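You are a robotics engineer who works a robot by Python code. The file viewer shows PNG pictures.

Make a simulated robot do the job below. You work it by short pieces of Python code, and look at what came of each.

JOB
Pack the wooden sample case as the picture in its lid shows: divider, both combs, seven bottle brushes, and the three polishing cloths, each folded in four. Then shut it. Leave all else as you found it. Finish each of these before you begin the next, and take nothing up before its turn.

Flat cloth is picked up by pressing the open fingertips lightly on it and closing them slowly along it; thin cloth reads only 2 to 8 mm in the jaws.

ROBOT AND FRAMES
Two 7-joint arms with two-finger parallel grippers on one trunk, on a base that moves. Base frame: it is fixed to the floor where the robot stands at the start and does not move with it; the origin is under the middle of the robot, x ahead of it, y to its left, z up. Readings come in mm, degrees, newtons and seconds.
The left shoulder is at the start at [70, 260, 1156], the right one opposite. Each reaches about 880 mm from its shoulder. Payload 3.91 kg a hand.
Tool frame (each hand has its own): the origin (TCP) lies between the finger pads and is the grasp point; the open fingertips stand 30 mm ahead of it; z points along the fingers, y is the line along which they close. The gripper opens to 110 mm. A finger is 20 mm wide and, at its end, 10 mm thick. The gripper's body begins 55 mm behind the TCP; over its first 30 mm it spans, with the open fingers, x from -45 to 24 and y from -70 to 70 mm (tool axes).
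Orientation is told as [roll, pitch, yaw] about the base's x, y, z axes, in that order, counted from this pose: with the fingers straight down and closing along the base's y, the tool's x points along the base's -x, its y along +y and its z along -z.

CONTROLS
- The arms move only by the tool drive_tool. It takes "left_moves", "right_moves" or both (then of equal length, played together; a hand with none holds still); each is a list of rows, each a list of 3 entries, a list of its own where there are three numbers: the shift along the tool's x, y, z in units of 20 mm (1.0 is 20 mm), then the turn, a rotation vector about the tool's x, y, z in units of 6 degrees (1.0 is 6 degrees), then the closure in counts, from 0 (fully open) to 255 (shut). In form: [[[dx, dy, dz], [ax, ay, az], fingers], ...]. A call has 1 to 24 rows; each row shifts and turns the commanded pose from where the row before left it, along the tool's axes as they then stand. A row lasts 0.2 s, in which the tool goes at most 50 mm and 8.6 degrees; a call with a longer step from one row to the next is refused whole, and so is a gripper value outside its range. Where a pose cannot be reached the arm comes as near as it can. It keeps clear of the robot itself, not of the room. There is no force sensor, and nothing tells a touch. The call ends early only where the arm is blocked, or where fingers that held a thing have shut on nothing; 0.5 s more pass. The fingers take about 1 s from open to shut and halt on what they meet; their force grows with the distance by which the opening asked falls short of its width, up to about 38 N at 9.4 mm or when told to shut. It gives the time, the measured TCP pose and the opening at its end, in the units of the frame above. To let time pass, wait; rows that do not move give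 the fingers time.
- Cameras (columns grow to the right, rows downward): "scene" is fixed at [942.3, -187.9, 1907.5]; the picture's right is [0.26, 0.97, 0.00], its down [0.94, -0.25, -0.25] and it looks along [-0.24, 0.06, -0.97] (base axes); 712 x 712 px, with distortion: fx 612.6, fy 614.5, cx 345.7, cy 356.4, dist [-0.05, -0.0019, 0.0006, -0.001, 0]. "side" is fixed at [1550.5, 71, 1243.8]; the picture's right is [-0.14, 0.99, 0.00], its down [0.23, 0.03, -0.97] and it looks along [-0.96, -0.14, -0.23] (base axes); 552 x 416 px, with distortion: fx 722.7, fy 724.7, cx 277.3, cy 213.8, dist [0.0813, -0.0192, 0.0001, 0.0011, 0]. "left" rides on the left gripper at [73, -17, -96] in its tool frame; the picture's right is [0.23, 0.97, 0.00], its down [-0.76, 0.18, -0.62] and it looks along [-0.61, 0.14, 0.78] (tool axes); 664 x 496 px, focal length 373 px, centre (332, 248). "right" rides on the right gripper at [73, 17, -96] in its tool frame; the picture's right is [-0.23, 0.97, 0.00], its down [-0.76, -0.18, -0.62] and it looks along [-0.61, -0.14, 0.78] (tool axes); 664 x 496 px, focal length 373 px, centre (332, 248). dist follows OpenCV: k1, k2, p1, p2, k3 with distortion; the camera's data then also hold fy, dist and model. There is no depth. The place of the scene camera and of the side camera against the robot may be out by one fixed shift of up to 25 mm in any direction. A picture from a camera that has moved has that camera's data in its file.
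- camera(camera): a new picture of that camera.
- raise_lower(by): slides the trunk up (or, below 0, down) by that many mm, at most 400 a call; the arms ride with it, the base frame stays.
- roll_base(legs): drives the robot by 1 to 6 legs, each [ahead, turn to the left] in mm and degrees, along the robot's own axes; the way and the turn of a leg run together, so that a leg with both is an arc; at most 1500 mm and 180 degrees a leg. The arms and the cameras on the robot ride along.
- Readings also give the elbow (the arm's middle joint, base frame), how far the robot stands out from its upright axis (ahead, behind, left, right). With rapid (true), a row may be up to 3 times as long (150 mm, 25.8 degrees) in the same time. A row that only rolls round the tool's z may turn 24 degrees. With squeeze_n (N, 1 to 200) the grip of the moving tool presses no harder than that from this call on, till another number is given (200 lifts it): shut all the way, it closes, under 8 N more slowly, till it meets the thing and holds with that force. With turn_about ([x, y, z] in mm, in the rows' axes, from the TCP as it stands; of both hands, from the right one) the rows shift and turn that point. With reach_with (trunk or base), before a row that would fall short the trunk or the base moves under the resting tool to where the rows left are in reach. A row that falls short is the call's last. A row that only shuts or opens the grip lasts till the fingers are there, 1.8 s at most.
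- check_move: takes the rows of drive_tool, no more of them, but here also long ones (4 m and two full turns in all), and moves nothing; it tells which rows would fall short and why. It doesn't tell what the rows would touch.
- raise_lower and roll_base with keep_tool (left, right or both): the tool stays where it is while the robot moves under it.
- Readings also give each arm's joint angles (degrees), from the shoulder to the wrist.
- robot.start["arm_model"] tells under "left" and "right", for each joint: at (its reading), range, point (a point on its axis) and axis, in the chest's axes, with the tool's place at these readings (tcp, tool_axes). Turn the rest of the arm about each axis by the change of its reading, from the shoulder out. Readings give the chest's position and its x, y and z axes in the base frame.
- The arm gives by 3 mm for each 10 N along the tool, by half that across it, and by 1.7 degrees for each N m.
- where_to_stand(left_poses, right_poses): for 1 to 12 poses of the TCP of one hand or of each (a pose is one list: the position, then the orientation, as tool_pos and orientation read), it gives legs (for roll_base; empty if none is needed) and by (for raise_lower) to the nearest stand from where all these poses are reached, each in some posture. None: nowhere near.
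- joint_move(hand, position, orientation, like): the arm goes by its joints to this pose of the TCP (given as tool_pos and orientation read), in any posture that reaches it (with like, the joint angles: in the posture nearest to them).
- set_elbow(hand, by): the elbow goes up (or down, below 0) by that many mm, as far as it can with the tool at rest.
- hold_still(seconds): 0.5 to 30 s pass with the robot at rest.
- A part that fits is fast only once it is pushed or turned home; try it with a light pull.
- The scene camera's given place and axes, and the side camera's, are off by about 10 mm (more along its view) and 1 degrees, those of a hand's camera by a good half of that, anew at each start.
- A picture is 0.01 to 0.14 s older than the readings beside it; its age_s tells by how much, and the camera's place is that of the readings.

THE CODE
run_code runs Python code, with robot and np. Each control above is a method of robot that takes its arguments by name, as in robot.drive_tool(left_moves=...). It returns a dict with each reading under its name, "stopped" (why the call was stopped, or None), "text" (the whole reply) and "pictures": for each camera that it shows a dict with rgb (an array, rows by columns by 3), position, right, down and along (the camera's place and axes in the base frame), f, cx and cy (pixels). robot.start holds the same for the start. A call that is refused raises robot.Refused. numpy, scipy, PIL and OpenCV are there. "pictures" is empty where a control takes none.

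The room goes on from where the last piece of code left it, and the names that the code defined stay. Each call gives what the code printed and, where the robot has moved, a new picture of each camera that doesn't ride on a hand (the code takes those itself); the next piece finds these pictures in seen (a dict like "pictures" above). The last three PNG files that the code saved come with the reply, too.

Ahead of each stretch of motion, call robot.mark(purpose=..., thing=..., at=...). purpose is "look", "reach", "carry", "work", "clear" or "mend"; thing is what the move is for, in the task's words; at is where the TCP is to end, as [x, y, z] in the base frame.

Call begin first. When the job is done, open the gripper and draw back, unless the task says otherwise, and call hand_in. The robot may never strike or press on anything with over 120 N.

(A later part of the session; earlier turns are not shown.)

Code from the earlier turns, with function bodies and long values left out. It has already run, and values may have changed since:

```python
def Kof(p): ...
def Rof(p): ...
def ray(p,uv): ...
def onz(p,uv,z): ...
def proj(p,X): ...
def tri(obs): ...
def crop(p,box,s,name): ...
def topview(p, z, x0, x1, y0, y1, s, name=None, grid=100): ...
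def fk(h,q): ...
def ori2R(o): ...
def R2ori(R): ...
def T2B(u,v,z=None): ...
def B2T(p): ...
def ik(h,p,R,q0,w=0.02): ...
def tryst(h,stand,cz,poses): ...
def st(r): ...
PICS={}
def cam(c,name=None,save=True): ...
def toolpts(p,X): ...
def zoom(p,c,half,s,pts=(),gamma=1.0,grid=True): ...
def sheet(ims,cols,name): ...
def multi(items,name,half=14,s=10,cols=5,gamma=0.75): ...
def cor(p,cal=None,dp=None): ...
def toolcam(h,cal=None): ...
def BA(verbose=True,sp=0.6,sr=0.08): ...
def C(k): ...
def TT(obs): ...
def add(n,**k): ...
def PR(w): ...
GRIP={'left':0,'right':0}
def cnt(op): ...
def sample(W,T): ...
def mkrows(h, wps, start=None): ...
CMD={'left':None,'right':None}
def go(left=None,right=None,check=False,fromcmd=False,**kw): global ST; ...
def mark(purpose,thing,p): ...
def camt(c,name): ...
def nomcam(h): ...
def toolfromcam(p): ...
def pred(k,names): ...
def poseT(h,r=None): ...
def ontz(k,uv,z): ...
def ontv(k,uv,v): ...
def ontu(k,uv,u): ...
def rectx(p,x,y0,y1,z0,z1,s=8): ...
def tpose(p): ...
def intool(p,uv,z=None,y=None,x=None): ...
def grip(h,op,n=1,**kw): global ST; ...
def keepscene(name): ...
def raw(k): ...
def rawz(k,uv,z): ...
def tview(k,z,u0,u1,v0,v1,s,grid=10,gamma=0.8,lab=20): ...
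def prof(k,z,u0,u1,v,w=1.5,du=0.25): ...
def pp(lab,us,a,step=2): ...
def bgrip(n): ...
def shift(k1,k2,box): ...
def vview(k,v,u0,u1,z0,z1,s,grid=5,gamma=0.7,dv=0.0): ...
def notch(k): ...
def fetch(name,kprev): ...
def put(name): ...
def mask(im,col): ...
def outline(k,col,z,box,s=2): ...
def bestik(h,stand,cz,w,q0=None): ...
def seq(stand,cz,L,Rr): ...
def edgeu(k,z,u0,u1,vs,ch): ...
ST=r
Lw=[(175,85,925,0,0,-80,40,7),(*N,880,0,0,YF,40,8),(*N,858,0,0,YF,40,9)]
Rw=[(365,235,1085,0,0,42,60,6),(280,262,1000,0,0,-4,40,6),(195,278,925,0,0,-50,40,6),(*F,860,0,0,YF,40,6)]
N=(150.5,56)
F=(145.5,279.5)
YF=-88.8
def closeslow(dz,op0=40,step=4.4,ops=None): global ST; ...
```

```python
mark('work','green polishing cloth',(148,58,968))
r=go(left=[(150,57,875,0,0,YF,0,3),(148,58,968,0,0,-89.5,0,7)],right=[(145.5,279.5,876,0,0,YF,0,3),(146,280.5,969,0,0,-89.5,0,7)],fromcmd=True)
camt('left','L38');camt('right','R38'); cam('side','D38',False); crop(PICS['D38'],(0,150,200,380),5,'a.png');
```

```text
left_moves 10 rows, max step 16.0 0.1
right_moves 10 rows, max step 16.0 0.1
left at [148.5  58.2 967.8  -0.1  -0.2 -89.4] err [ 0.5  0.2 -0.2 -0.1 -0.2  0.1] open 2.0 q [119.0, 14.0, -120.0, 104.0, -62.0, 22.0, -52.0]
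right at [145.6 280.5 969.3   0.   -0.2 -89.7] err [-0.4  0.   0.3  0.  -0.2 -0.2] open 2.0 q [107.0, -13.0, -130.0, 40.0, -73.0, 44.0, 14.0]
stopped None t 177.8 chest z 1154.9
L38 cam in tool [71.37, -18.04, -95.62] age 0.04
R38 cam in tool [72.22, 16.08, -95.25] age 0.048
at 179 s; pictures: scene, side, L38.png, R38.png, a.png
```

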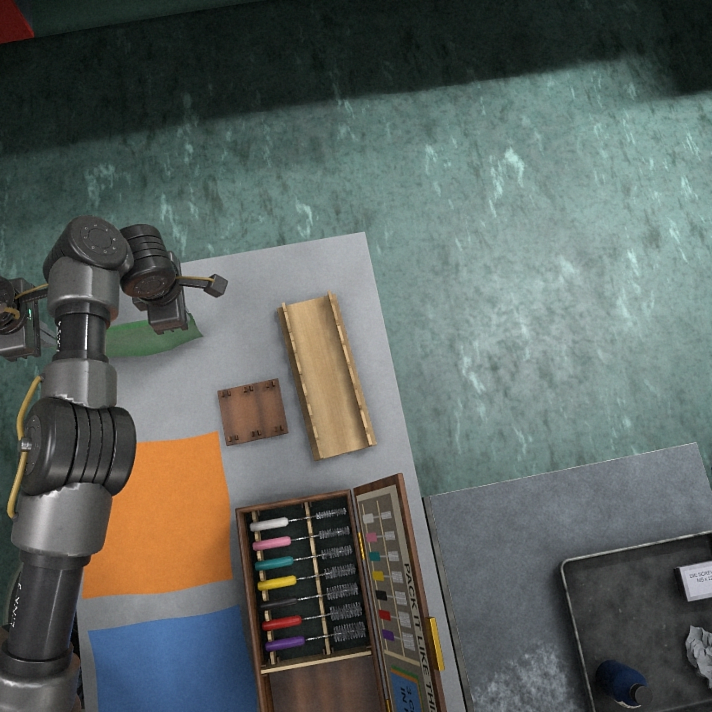

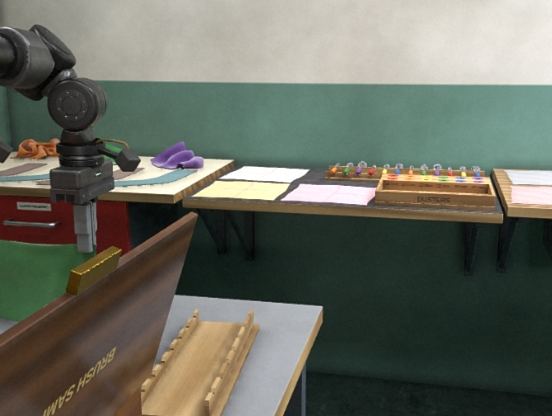

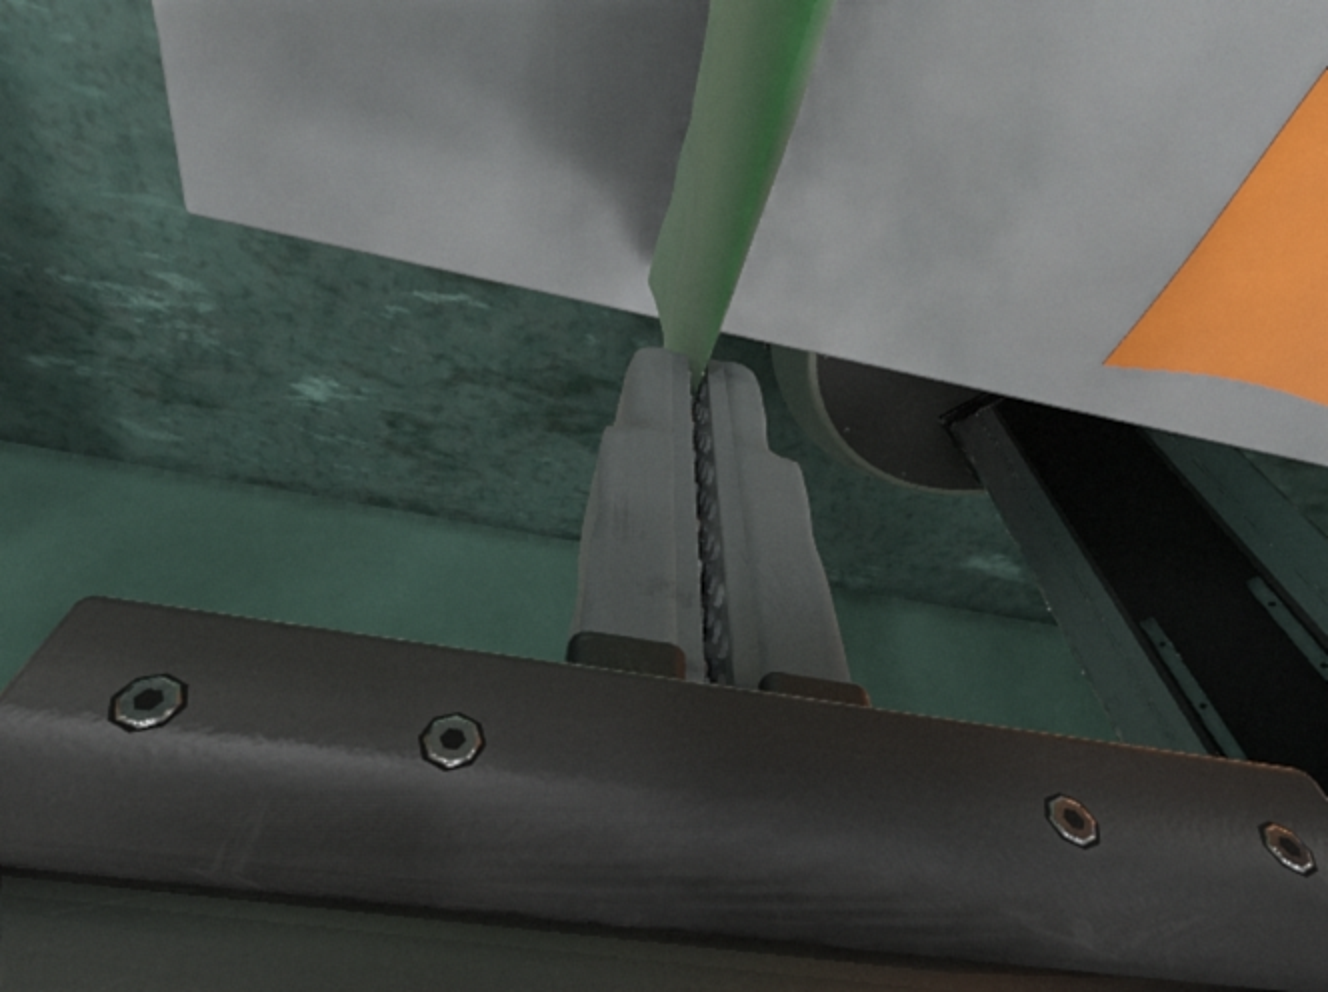

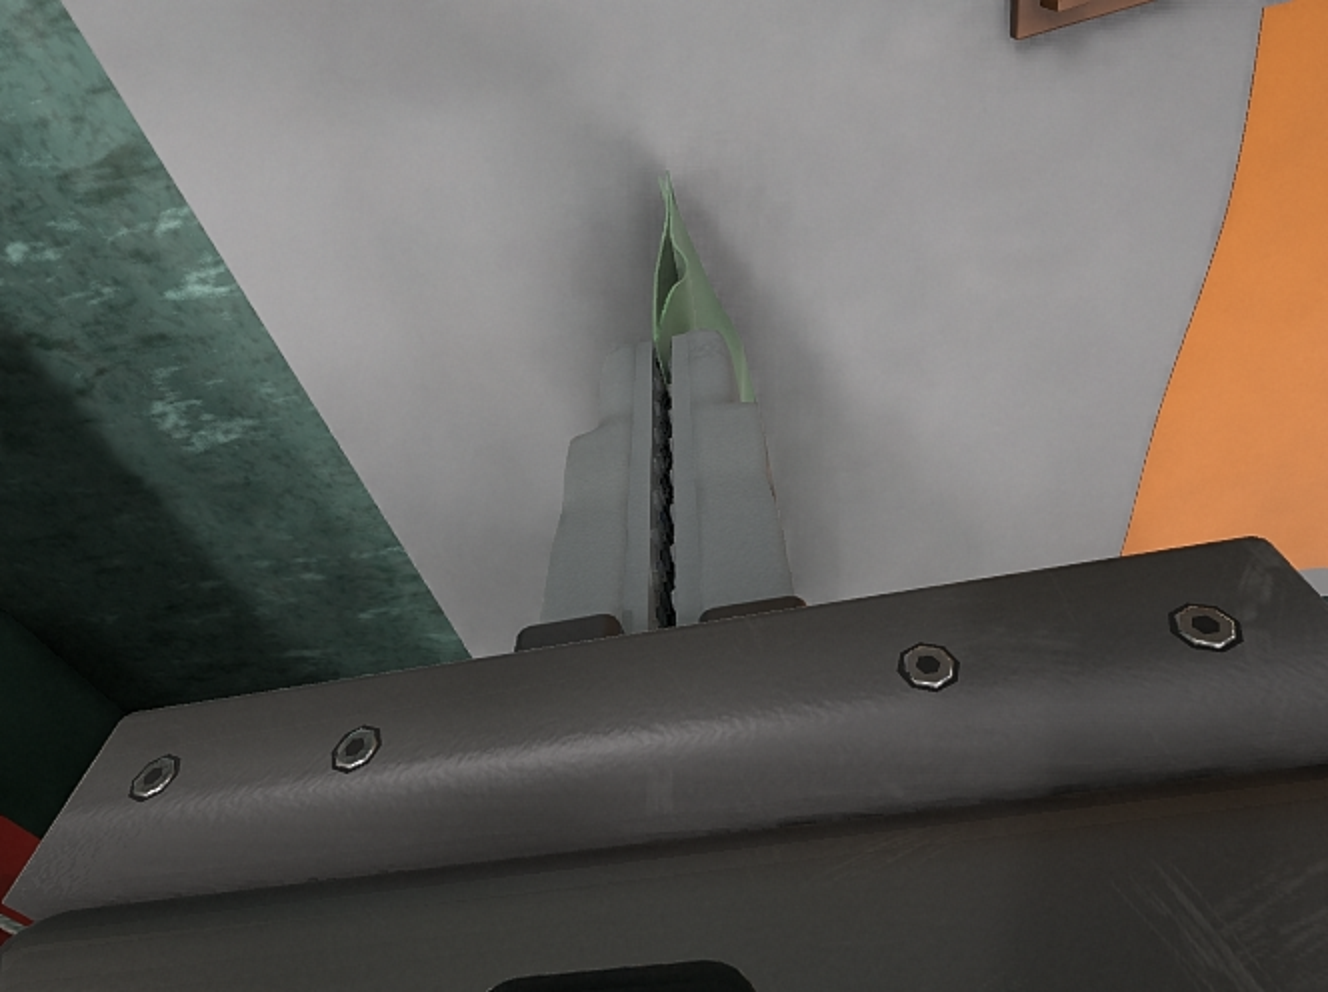

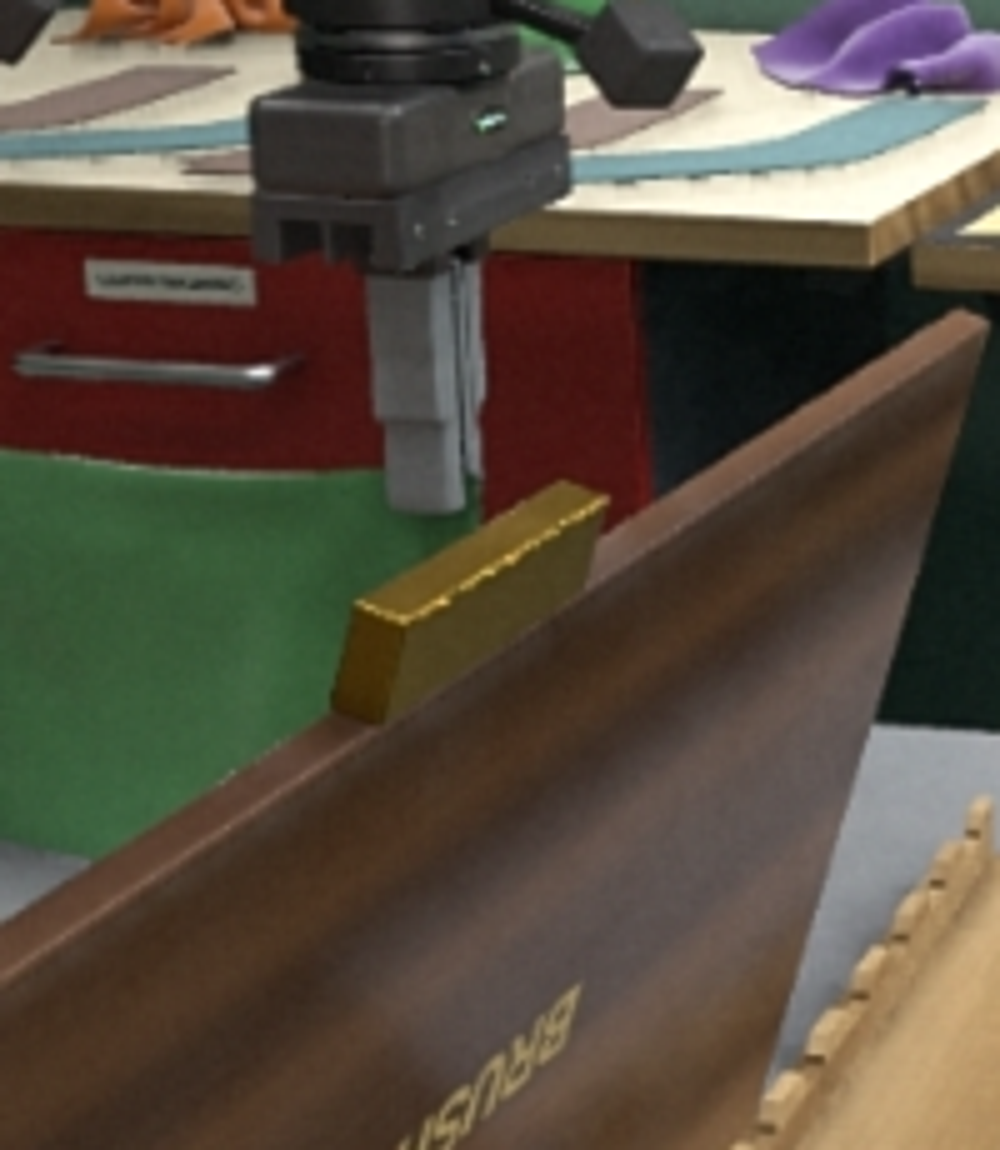

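```python
def tipw(u,v,zt,roll,pitch,yaw,op,n):
    z=ori2R((roll,pitch,yaw))[:,2]; p=np.array([u,v,zt])-30*z
    return (*p,roll,pitch,yaw,op,n)
prof1=[(168,924,-2,3),(205,902,-7,3),(243,870,-13,3),(268,843,-18,3),(280,828.5,-20,2)]
def lay(v0,v1,dz):
    return [tipw(u,v0+(v1-v0)*min(1,(i+1)/2),z+dz,ro,0,-90,0,n) for i,(u,z,ro,n) in enumerate(prof1)]
Lw=lay(58,52,0);Rw=lay(280.5,274.5,0.7)
go(left=Lw,right=Rw,check=True,fromcmd=True)
```

```text
left_moves 14 rows, max step 18.4 2.1
right_moves 14 rows, max step 18.4 2.1
every row is in reach
at 179 s; pictures: scene, side
```

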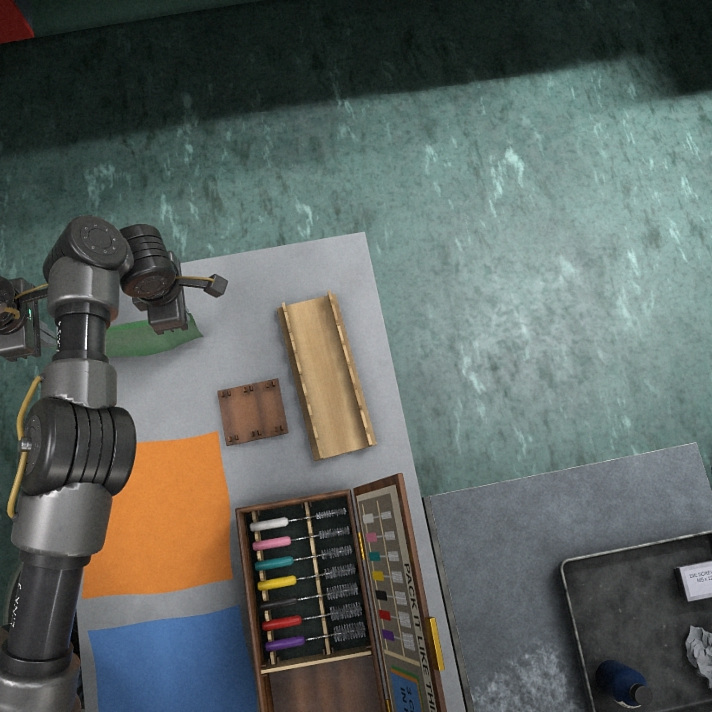

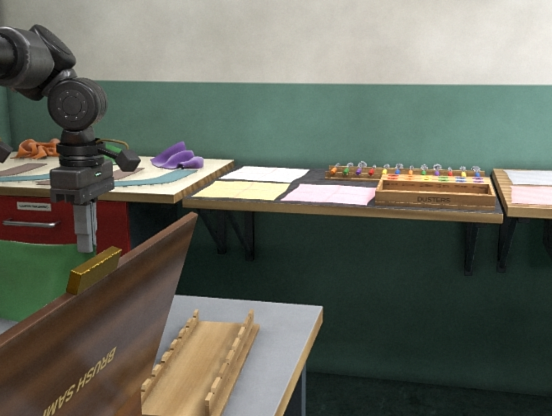

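```python
mark('work','green polishing cloth',Lw[-1])
r=go(left=Lw,right=Rw,fromcmd=True)
camt('left','L39');camt('right','R39'); cam('scene','S39',False)
sheet([tview('L39',822,120,340,10,320,2,lab=50),tview('R39',822,120,340,10,320,2,lab=50),tview('S39',822,120,340,10,320,2,lab=50)],3,'a.png')
```

```text
left_moves 14 rows, max step 18.4 2.1
right_moves 14 rows, max step 18.4 2.1
left at [290.7  51.7 856.5 -20.1   0.2 -90.2] err [ 0.5 -0.3 -0.1 -0.1  0.2 -0.2] open 2.0 q [110.0, -15.0, -122.0, 119.0, -69.0, -4.0, -11.0]
right at [290.2 273.9 857.4 -19.9  -0.2 -90.2] err [-0.1 -0.6  0.   0.1 -0.2 -0.2] open 2.0 q [97.0, 27.0, -111.0, 109.0, -56.0, -13.0, 40.0]
stopped None t 182.0 chest z 1155.1
L39 cam in tool [71.09, -17.65, -95.72] age 0.044
R39 cam in tool [71.96, 16.4, -95.43] age 0.052
at 182 s; pictures: scene, side, L39.png, R39.png, a.png
```

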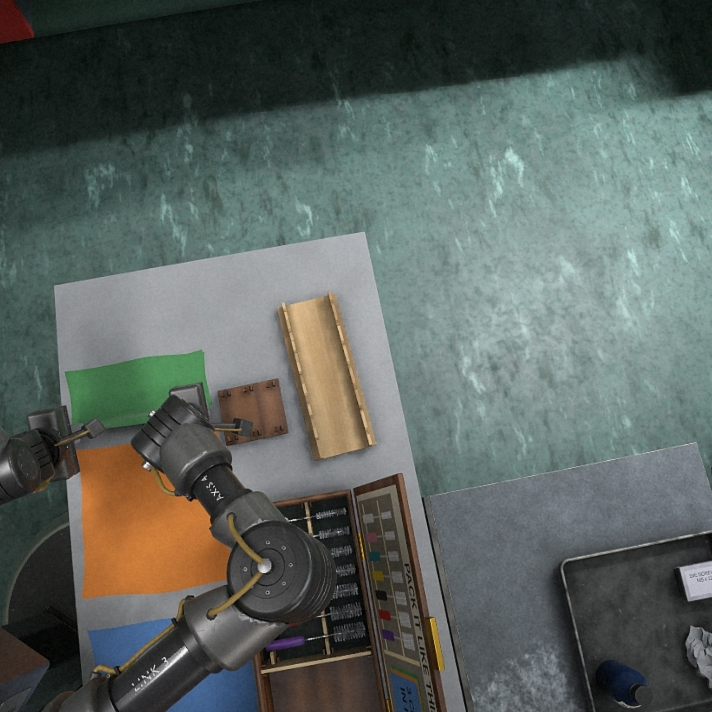

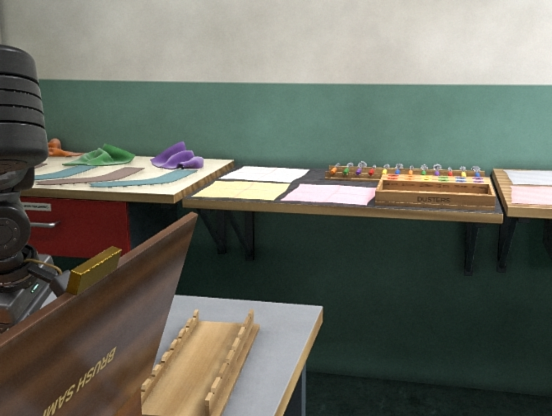

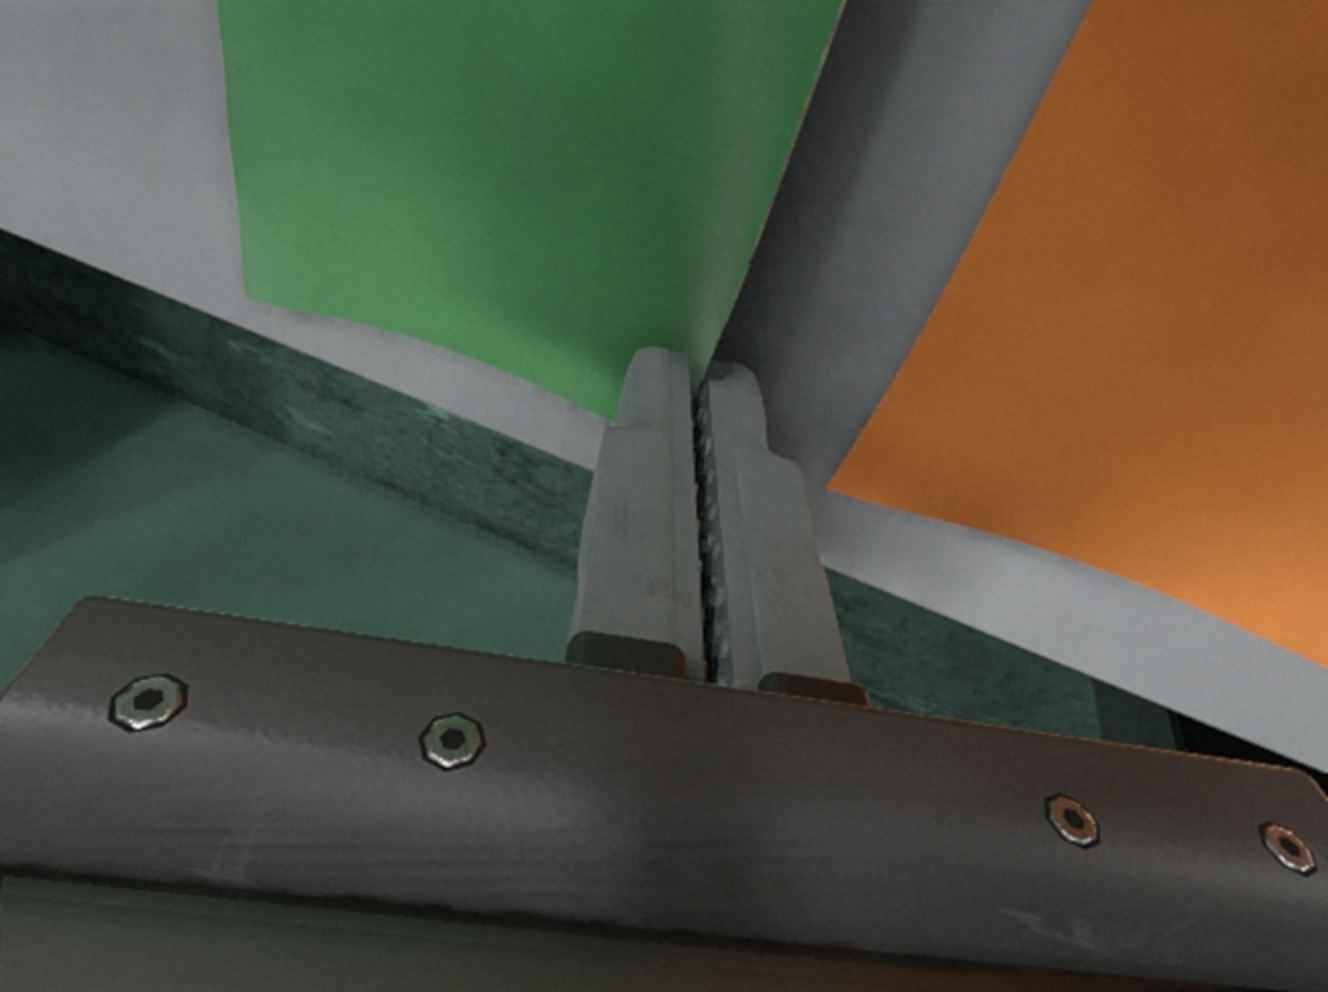

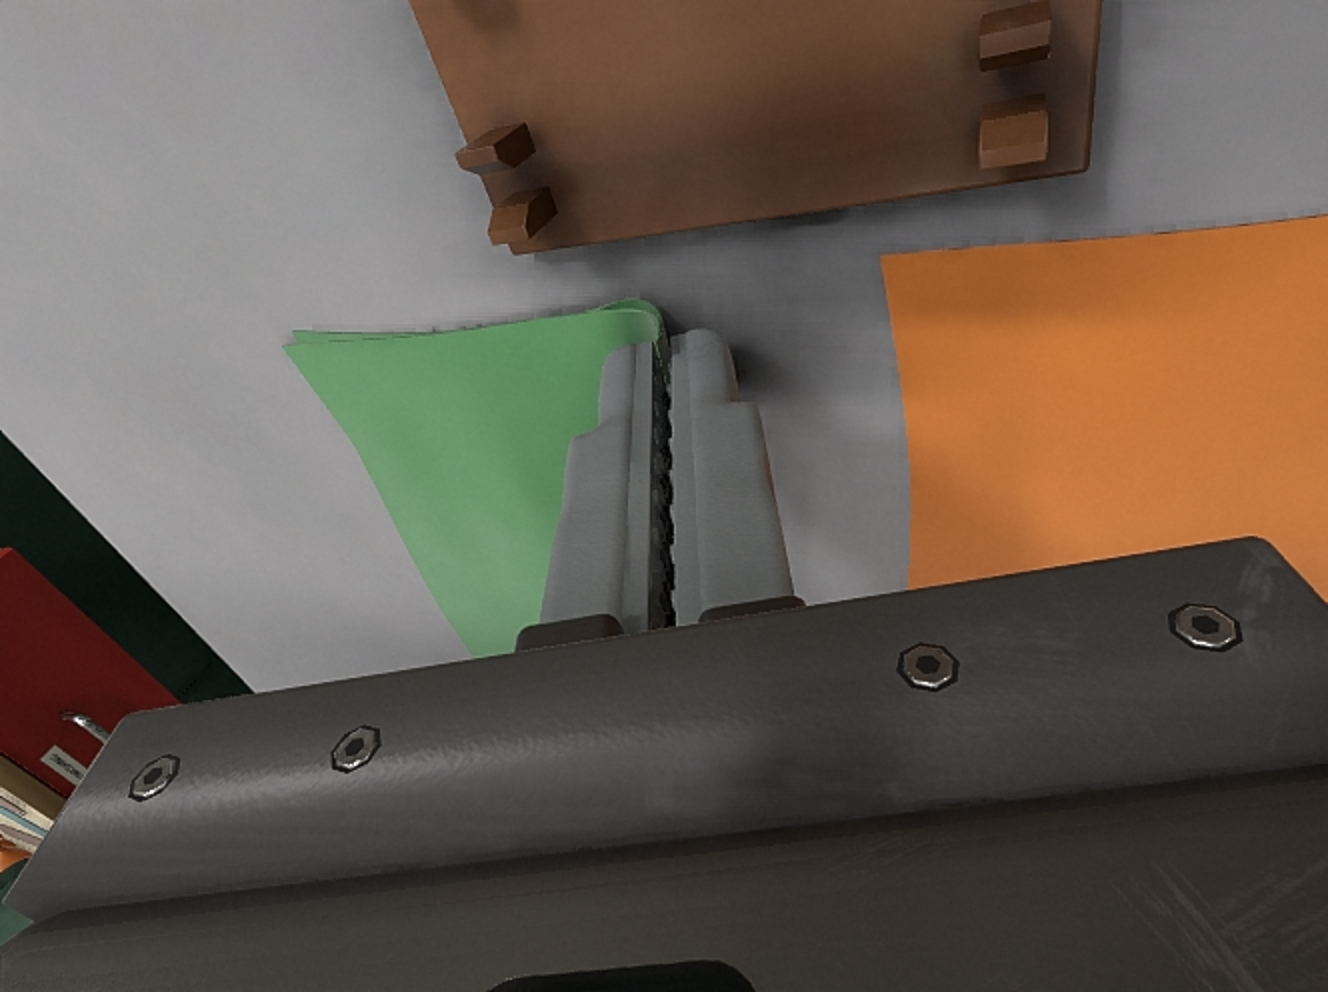

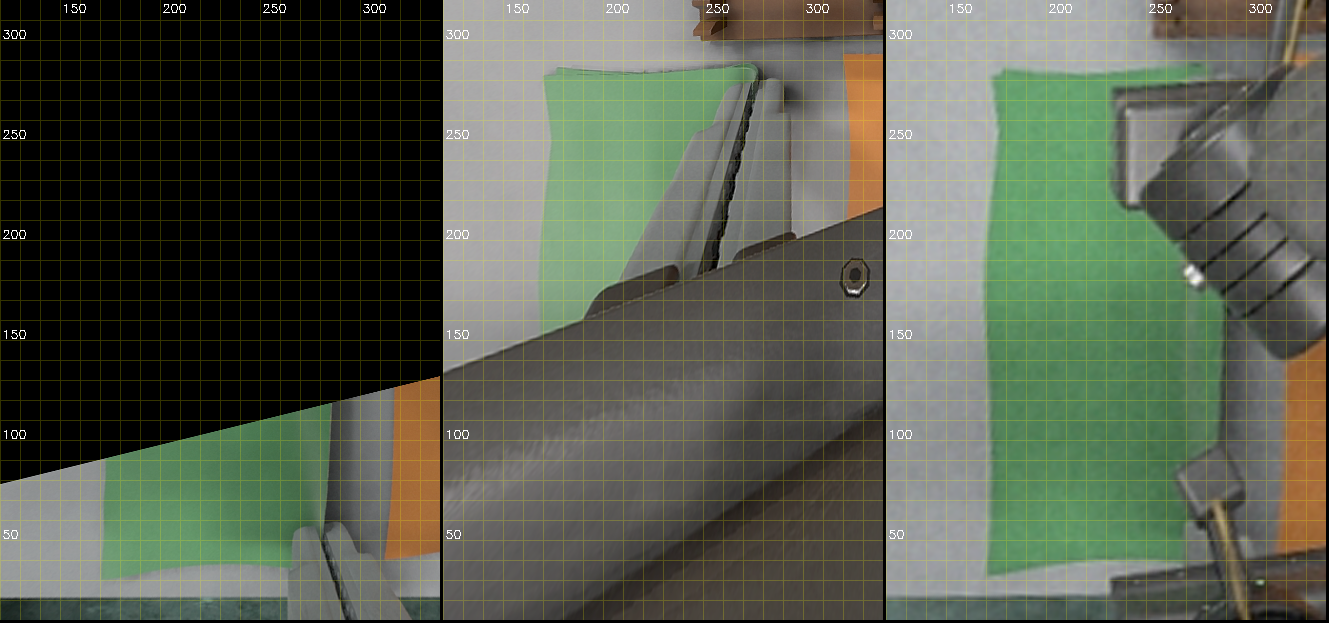

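```python
def rel(v,dz,yaw2): return [tipw(281,v,829.5+dz,-20,0,-90,18,1),tipw(283,v,830.5+dz,-20,0,-90,18,1),tipw(296,v,845+dz,-18,0,-90,24,2),tipw(296,v,885+dz,-10,0,yaw2,36,3)]
mark('clear','green polishing cloth',(300,52,915))
r=go(left=rel(52,0,-75),right=rel(274.5,0.7,-105),fromcmd=True)
camt('left','L40');camt('right','R40'); cam('scene','S40',False)
sheet([tview('L40',822,120,340,10,320,2,lab=50),tview('R40',822,120,340,10,320,2,lab=50),tview('S40',822,120,340,10,320,2,lab=50)],3,'a.png')
```

```text
left_moves 7 rows, max step 16.6 7.5
right_moves 7 rows, max step 16.6 7.5
left at [302.1  53.7 914.4 -10.1  -0.1 -75. ] err [ 1.1  0.4 -0.1 -0.1 -0.1 -0. ] open 36.0 q [115.0, -7.0, -113.0, 119.0, -66.0, 9.0, -4.0]
right at [ 301.   272.9  915.4  -10.     0.  -105.1] err [-0.  -0.2  0.2  0.   0.  -0.1] open 36.0 q [105.0, 22.0, -110.0, 107.0, -68.0, 1.0, 60.0]
stopped None t 184.0 chest z 1155.5
L40 cam in tool [71.46, -18.08, -95.74] age 0.029
R40 cam in tool [71.76, 16.48, -95.61] age 0.037
at 184 s; pictures: scene, side, L40.png, R40.png, a.png
```

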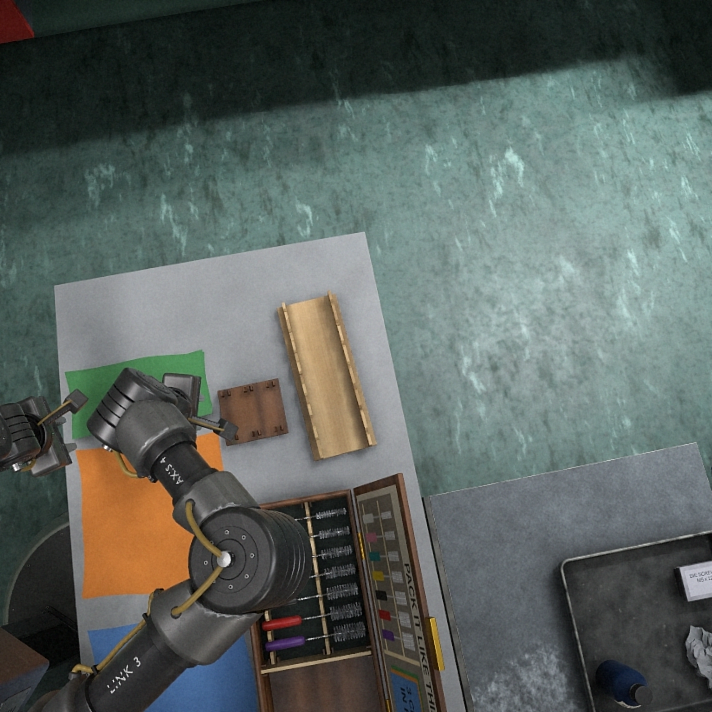

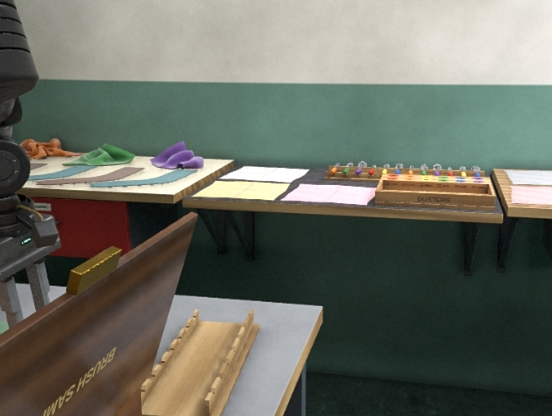

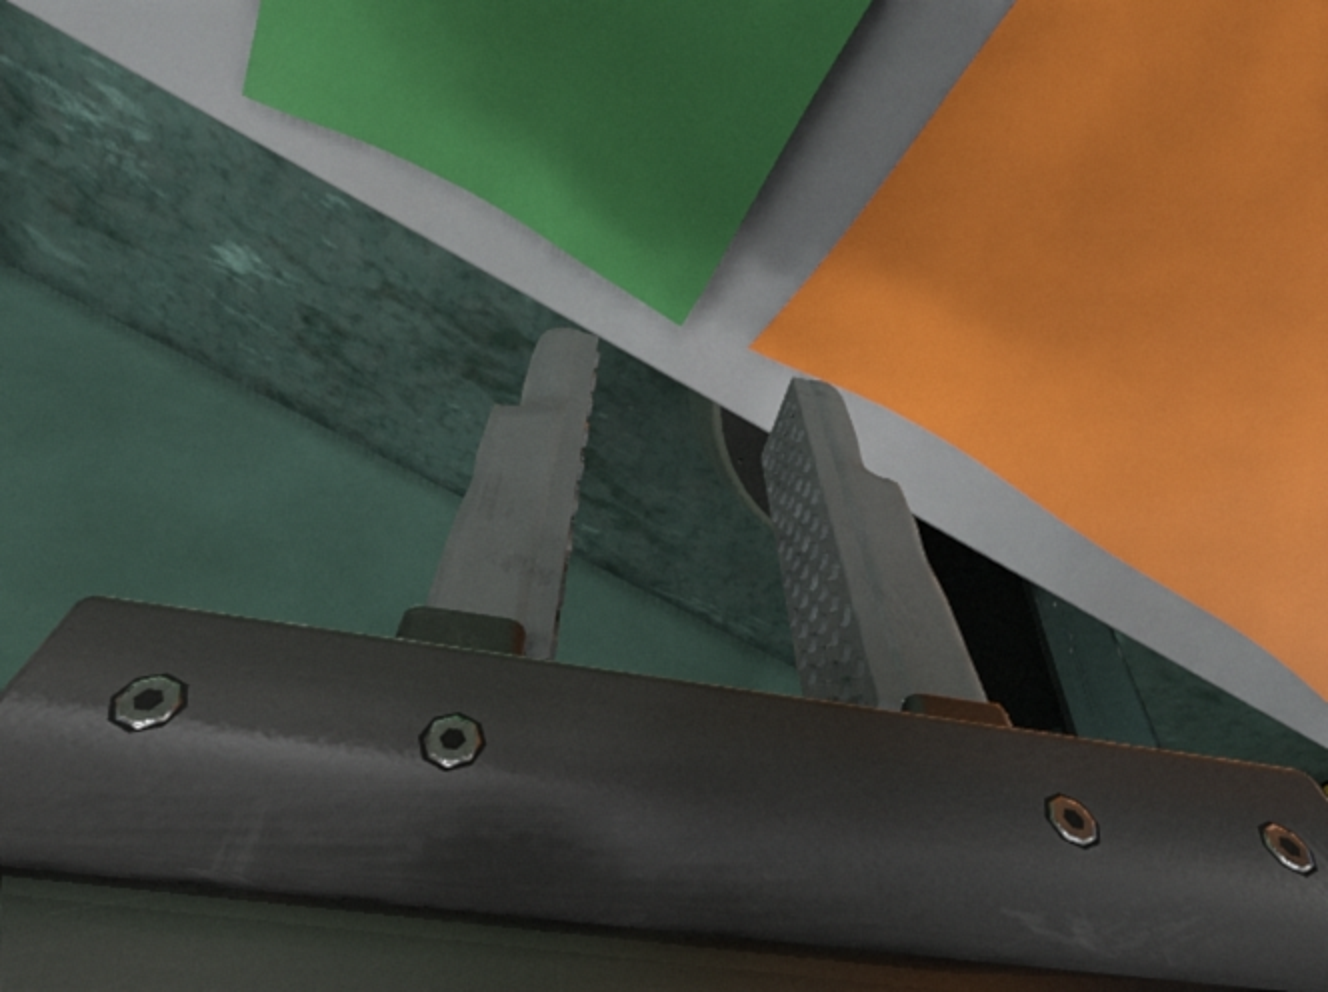

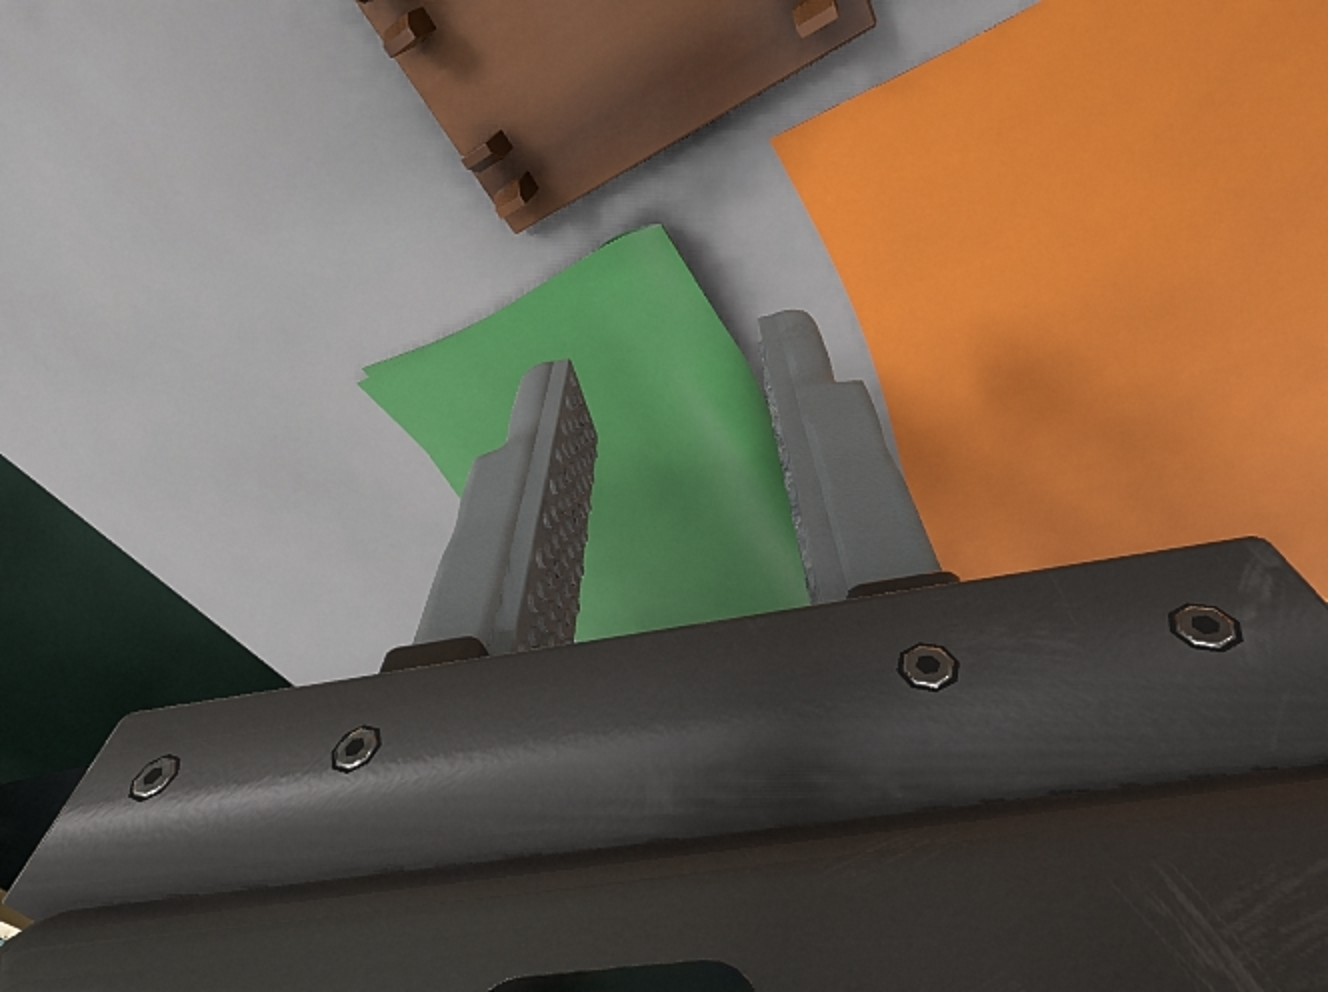

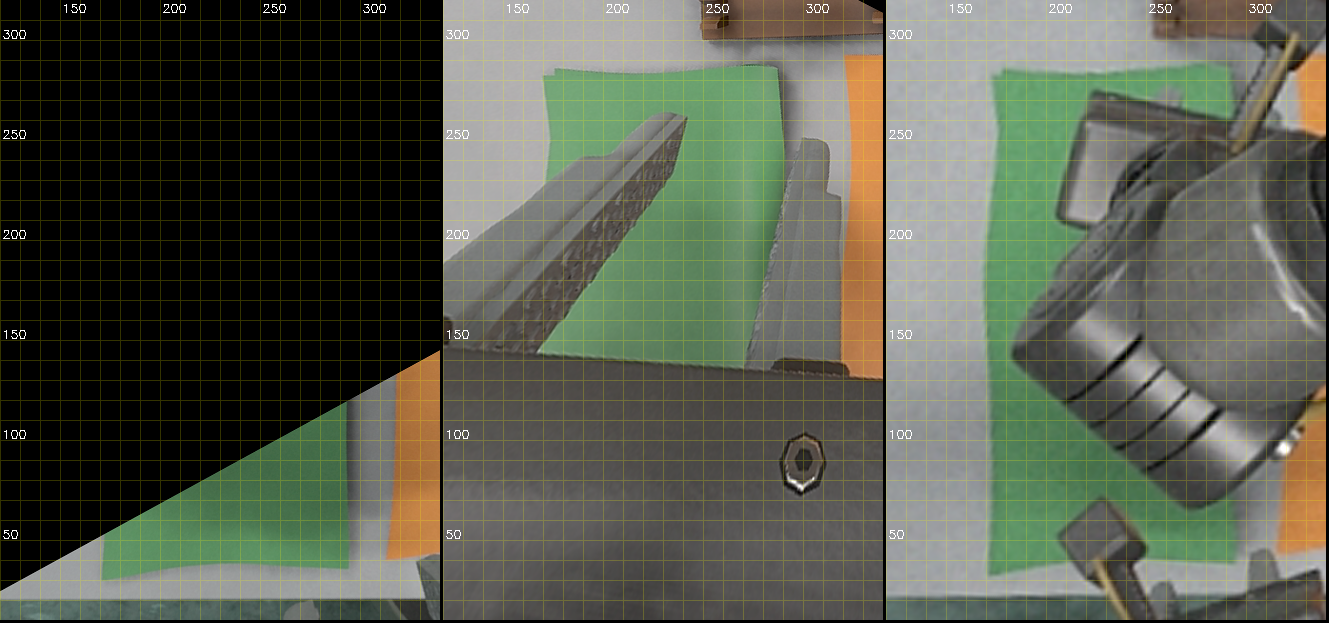

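```python
import io,contextlib
def chk(L,R,**k):
    a={}
    if L: a['left_moves']=mkrows('left',L,CMD['left'])[0]
    if R: a['right_moves']=mkrows('right',R,CMD['right'])[0]
    return robot.check_move(**a)['text']
for tl,ua,ub in ((0,215,255),(0,190,278),(5,190,278),(8,192,276),(12,193,275)):
    Lw=[tipw(215,80,885,-3,-tl/2,-35,40,6),tipw(ua-15,140,865,0,-tl,-3,40,5),tipw(ua,159,826,0,-tl,1,40,4)]
    Rw=[tipw(310,235,885,-3,-tl/2,-145,40,6),tipw(ub+15,178,865,0,-tl,-177,40,5),tipw(ub,161.5,826,0,-tl,-179,40,4)]
    print(tl,ua,ub,chk(Lw,Rw))
```

```text
0 215 255 every row is in reach
0 190 278 left hand would fall short: row 14 (row 14: the arm would meet the other arm; short by 7.0 mm and 0.0 degrees; another posture of the arm reaches the last pose; with reach_with the robot looks for a place from which the rows are in reach)
right hand would fall short: row 14 (row 14: the arm would meet the other arm; short by 7.0 mm and 0.0 degrees; the last pose is in reach with the trunk moved by -100.0 mm; with reach_with the robot looks for a place from which the rows are in reach)
5 190 278 every row is in reach
8 192 276 every row is in reach
12 193 275 every row is in reach
at 184 s; pictures: scene, side
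```

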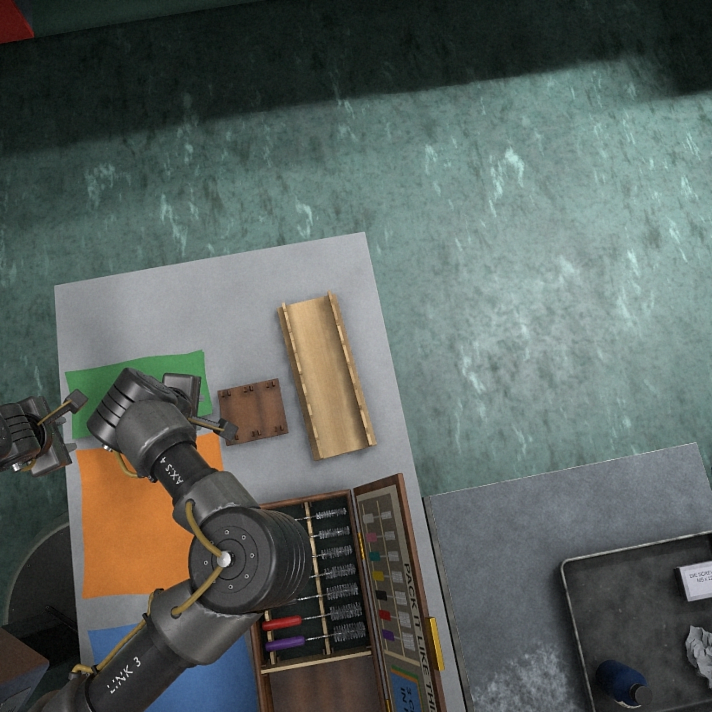

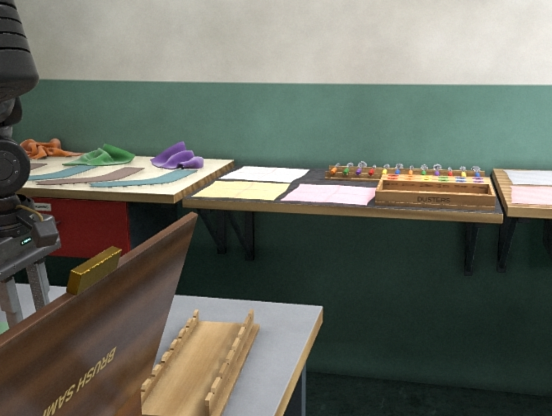

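```python
TL=7.0; A=(189.5,158.7); B=(277.5,161.5); YA=1.5
Lw=[tipw(215,80,885,-3,-TL/2,-35,40,6),tipw(A[0]-15,140,865,0,-TL,-3,40,5),tipw(*A,835,0,-TL,YA,40,4)]
Rw=[tipw(310,235,885,-3,-TL/2,-145,40,6),tipw(B[0]+15,178,865,0,-TL,-176,40,5),tipw(*B,836,0,-TL,YA-180,40,4)]
t=chk(Lw,Rw); print(t)
if t.startswith('every'):
    mark('reach','green polishing cloth',tipw(*A,825,0,-TL,YA,40,4))
    r=go(left=Lw,right=Rw,fromcmd=True)
    camt('left','L41');camt('right','R41')
    sheet([tview('L41',822,120,340,10,320,2,lab=50),tview('R41',822,120,340,10,320,2,lab=50)],2,'a.png')
```

```text
every row is in reach
left_moves 15 rows, max step 17.9 8.0
right_moves 15 rows, max step 14.7 7.9
left at [186.7 159.  864.6  -0.1  -6.7   1.5] err [ 0.9  0.4 -0.1 -0.1  0.3  0. ] open 39.0 q [99.0, 1.0, -114.0, 78.0, -65.0, 20.0, 30.0]
right at [ 281.1  161.1  865.6    0.    -6.9 -178.7] err [-0.1 -0.5 -0.2  0.   0.1 -0.2] open 39.0 q [99.0, 8.0, -108.0, 107.0, -68.0, -2.0, 147.0]
stopped None t 187.4 chest z 1154.9
L41 cam in tool [73.37, -18.69, -96.19] age 0.03
R41 cam in tool [72.02, 17.71, -95.75] age 0.038
at 187 s; pictures: scene, side, L41.png, R41.png, a.png
```

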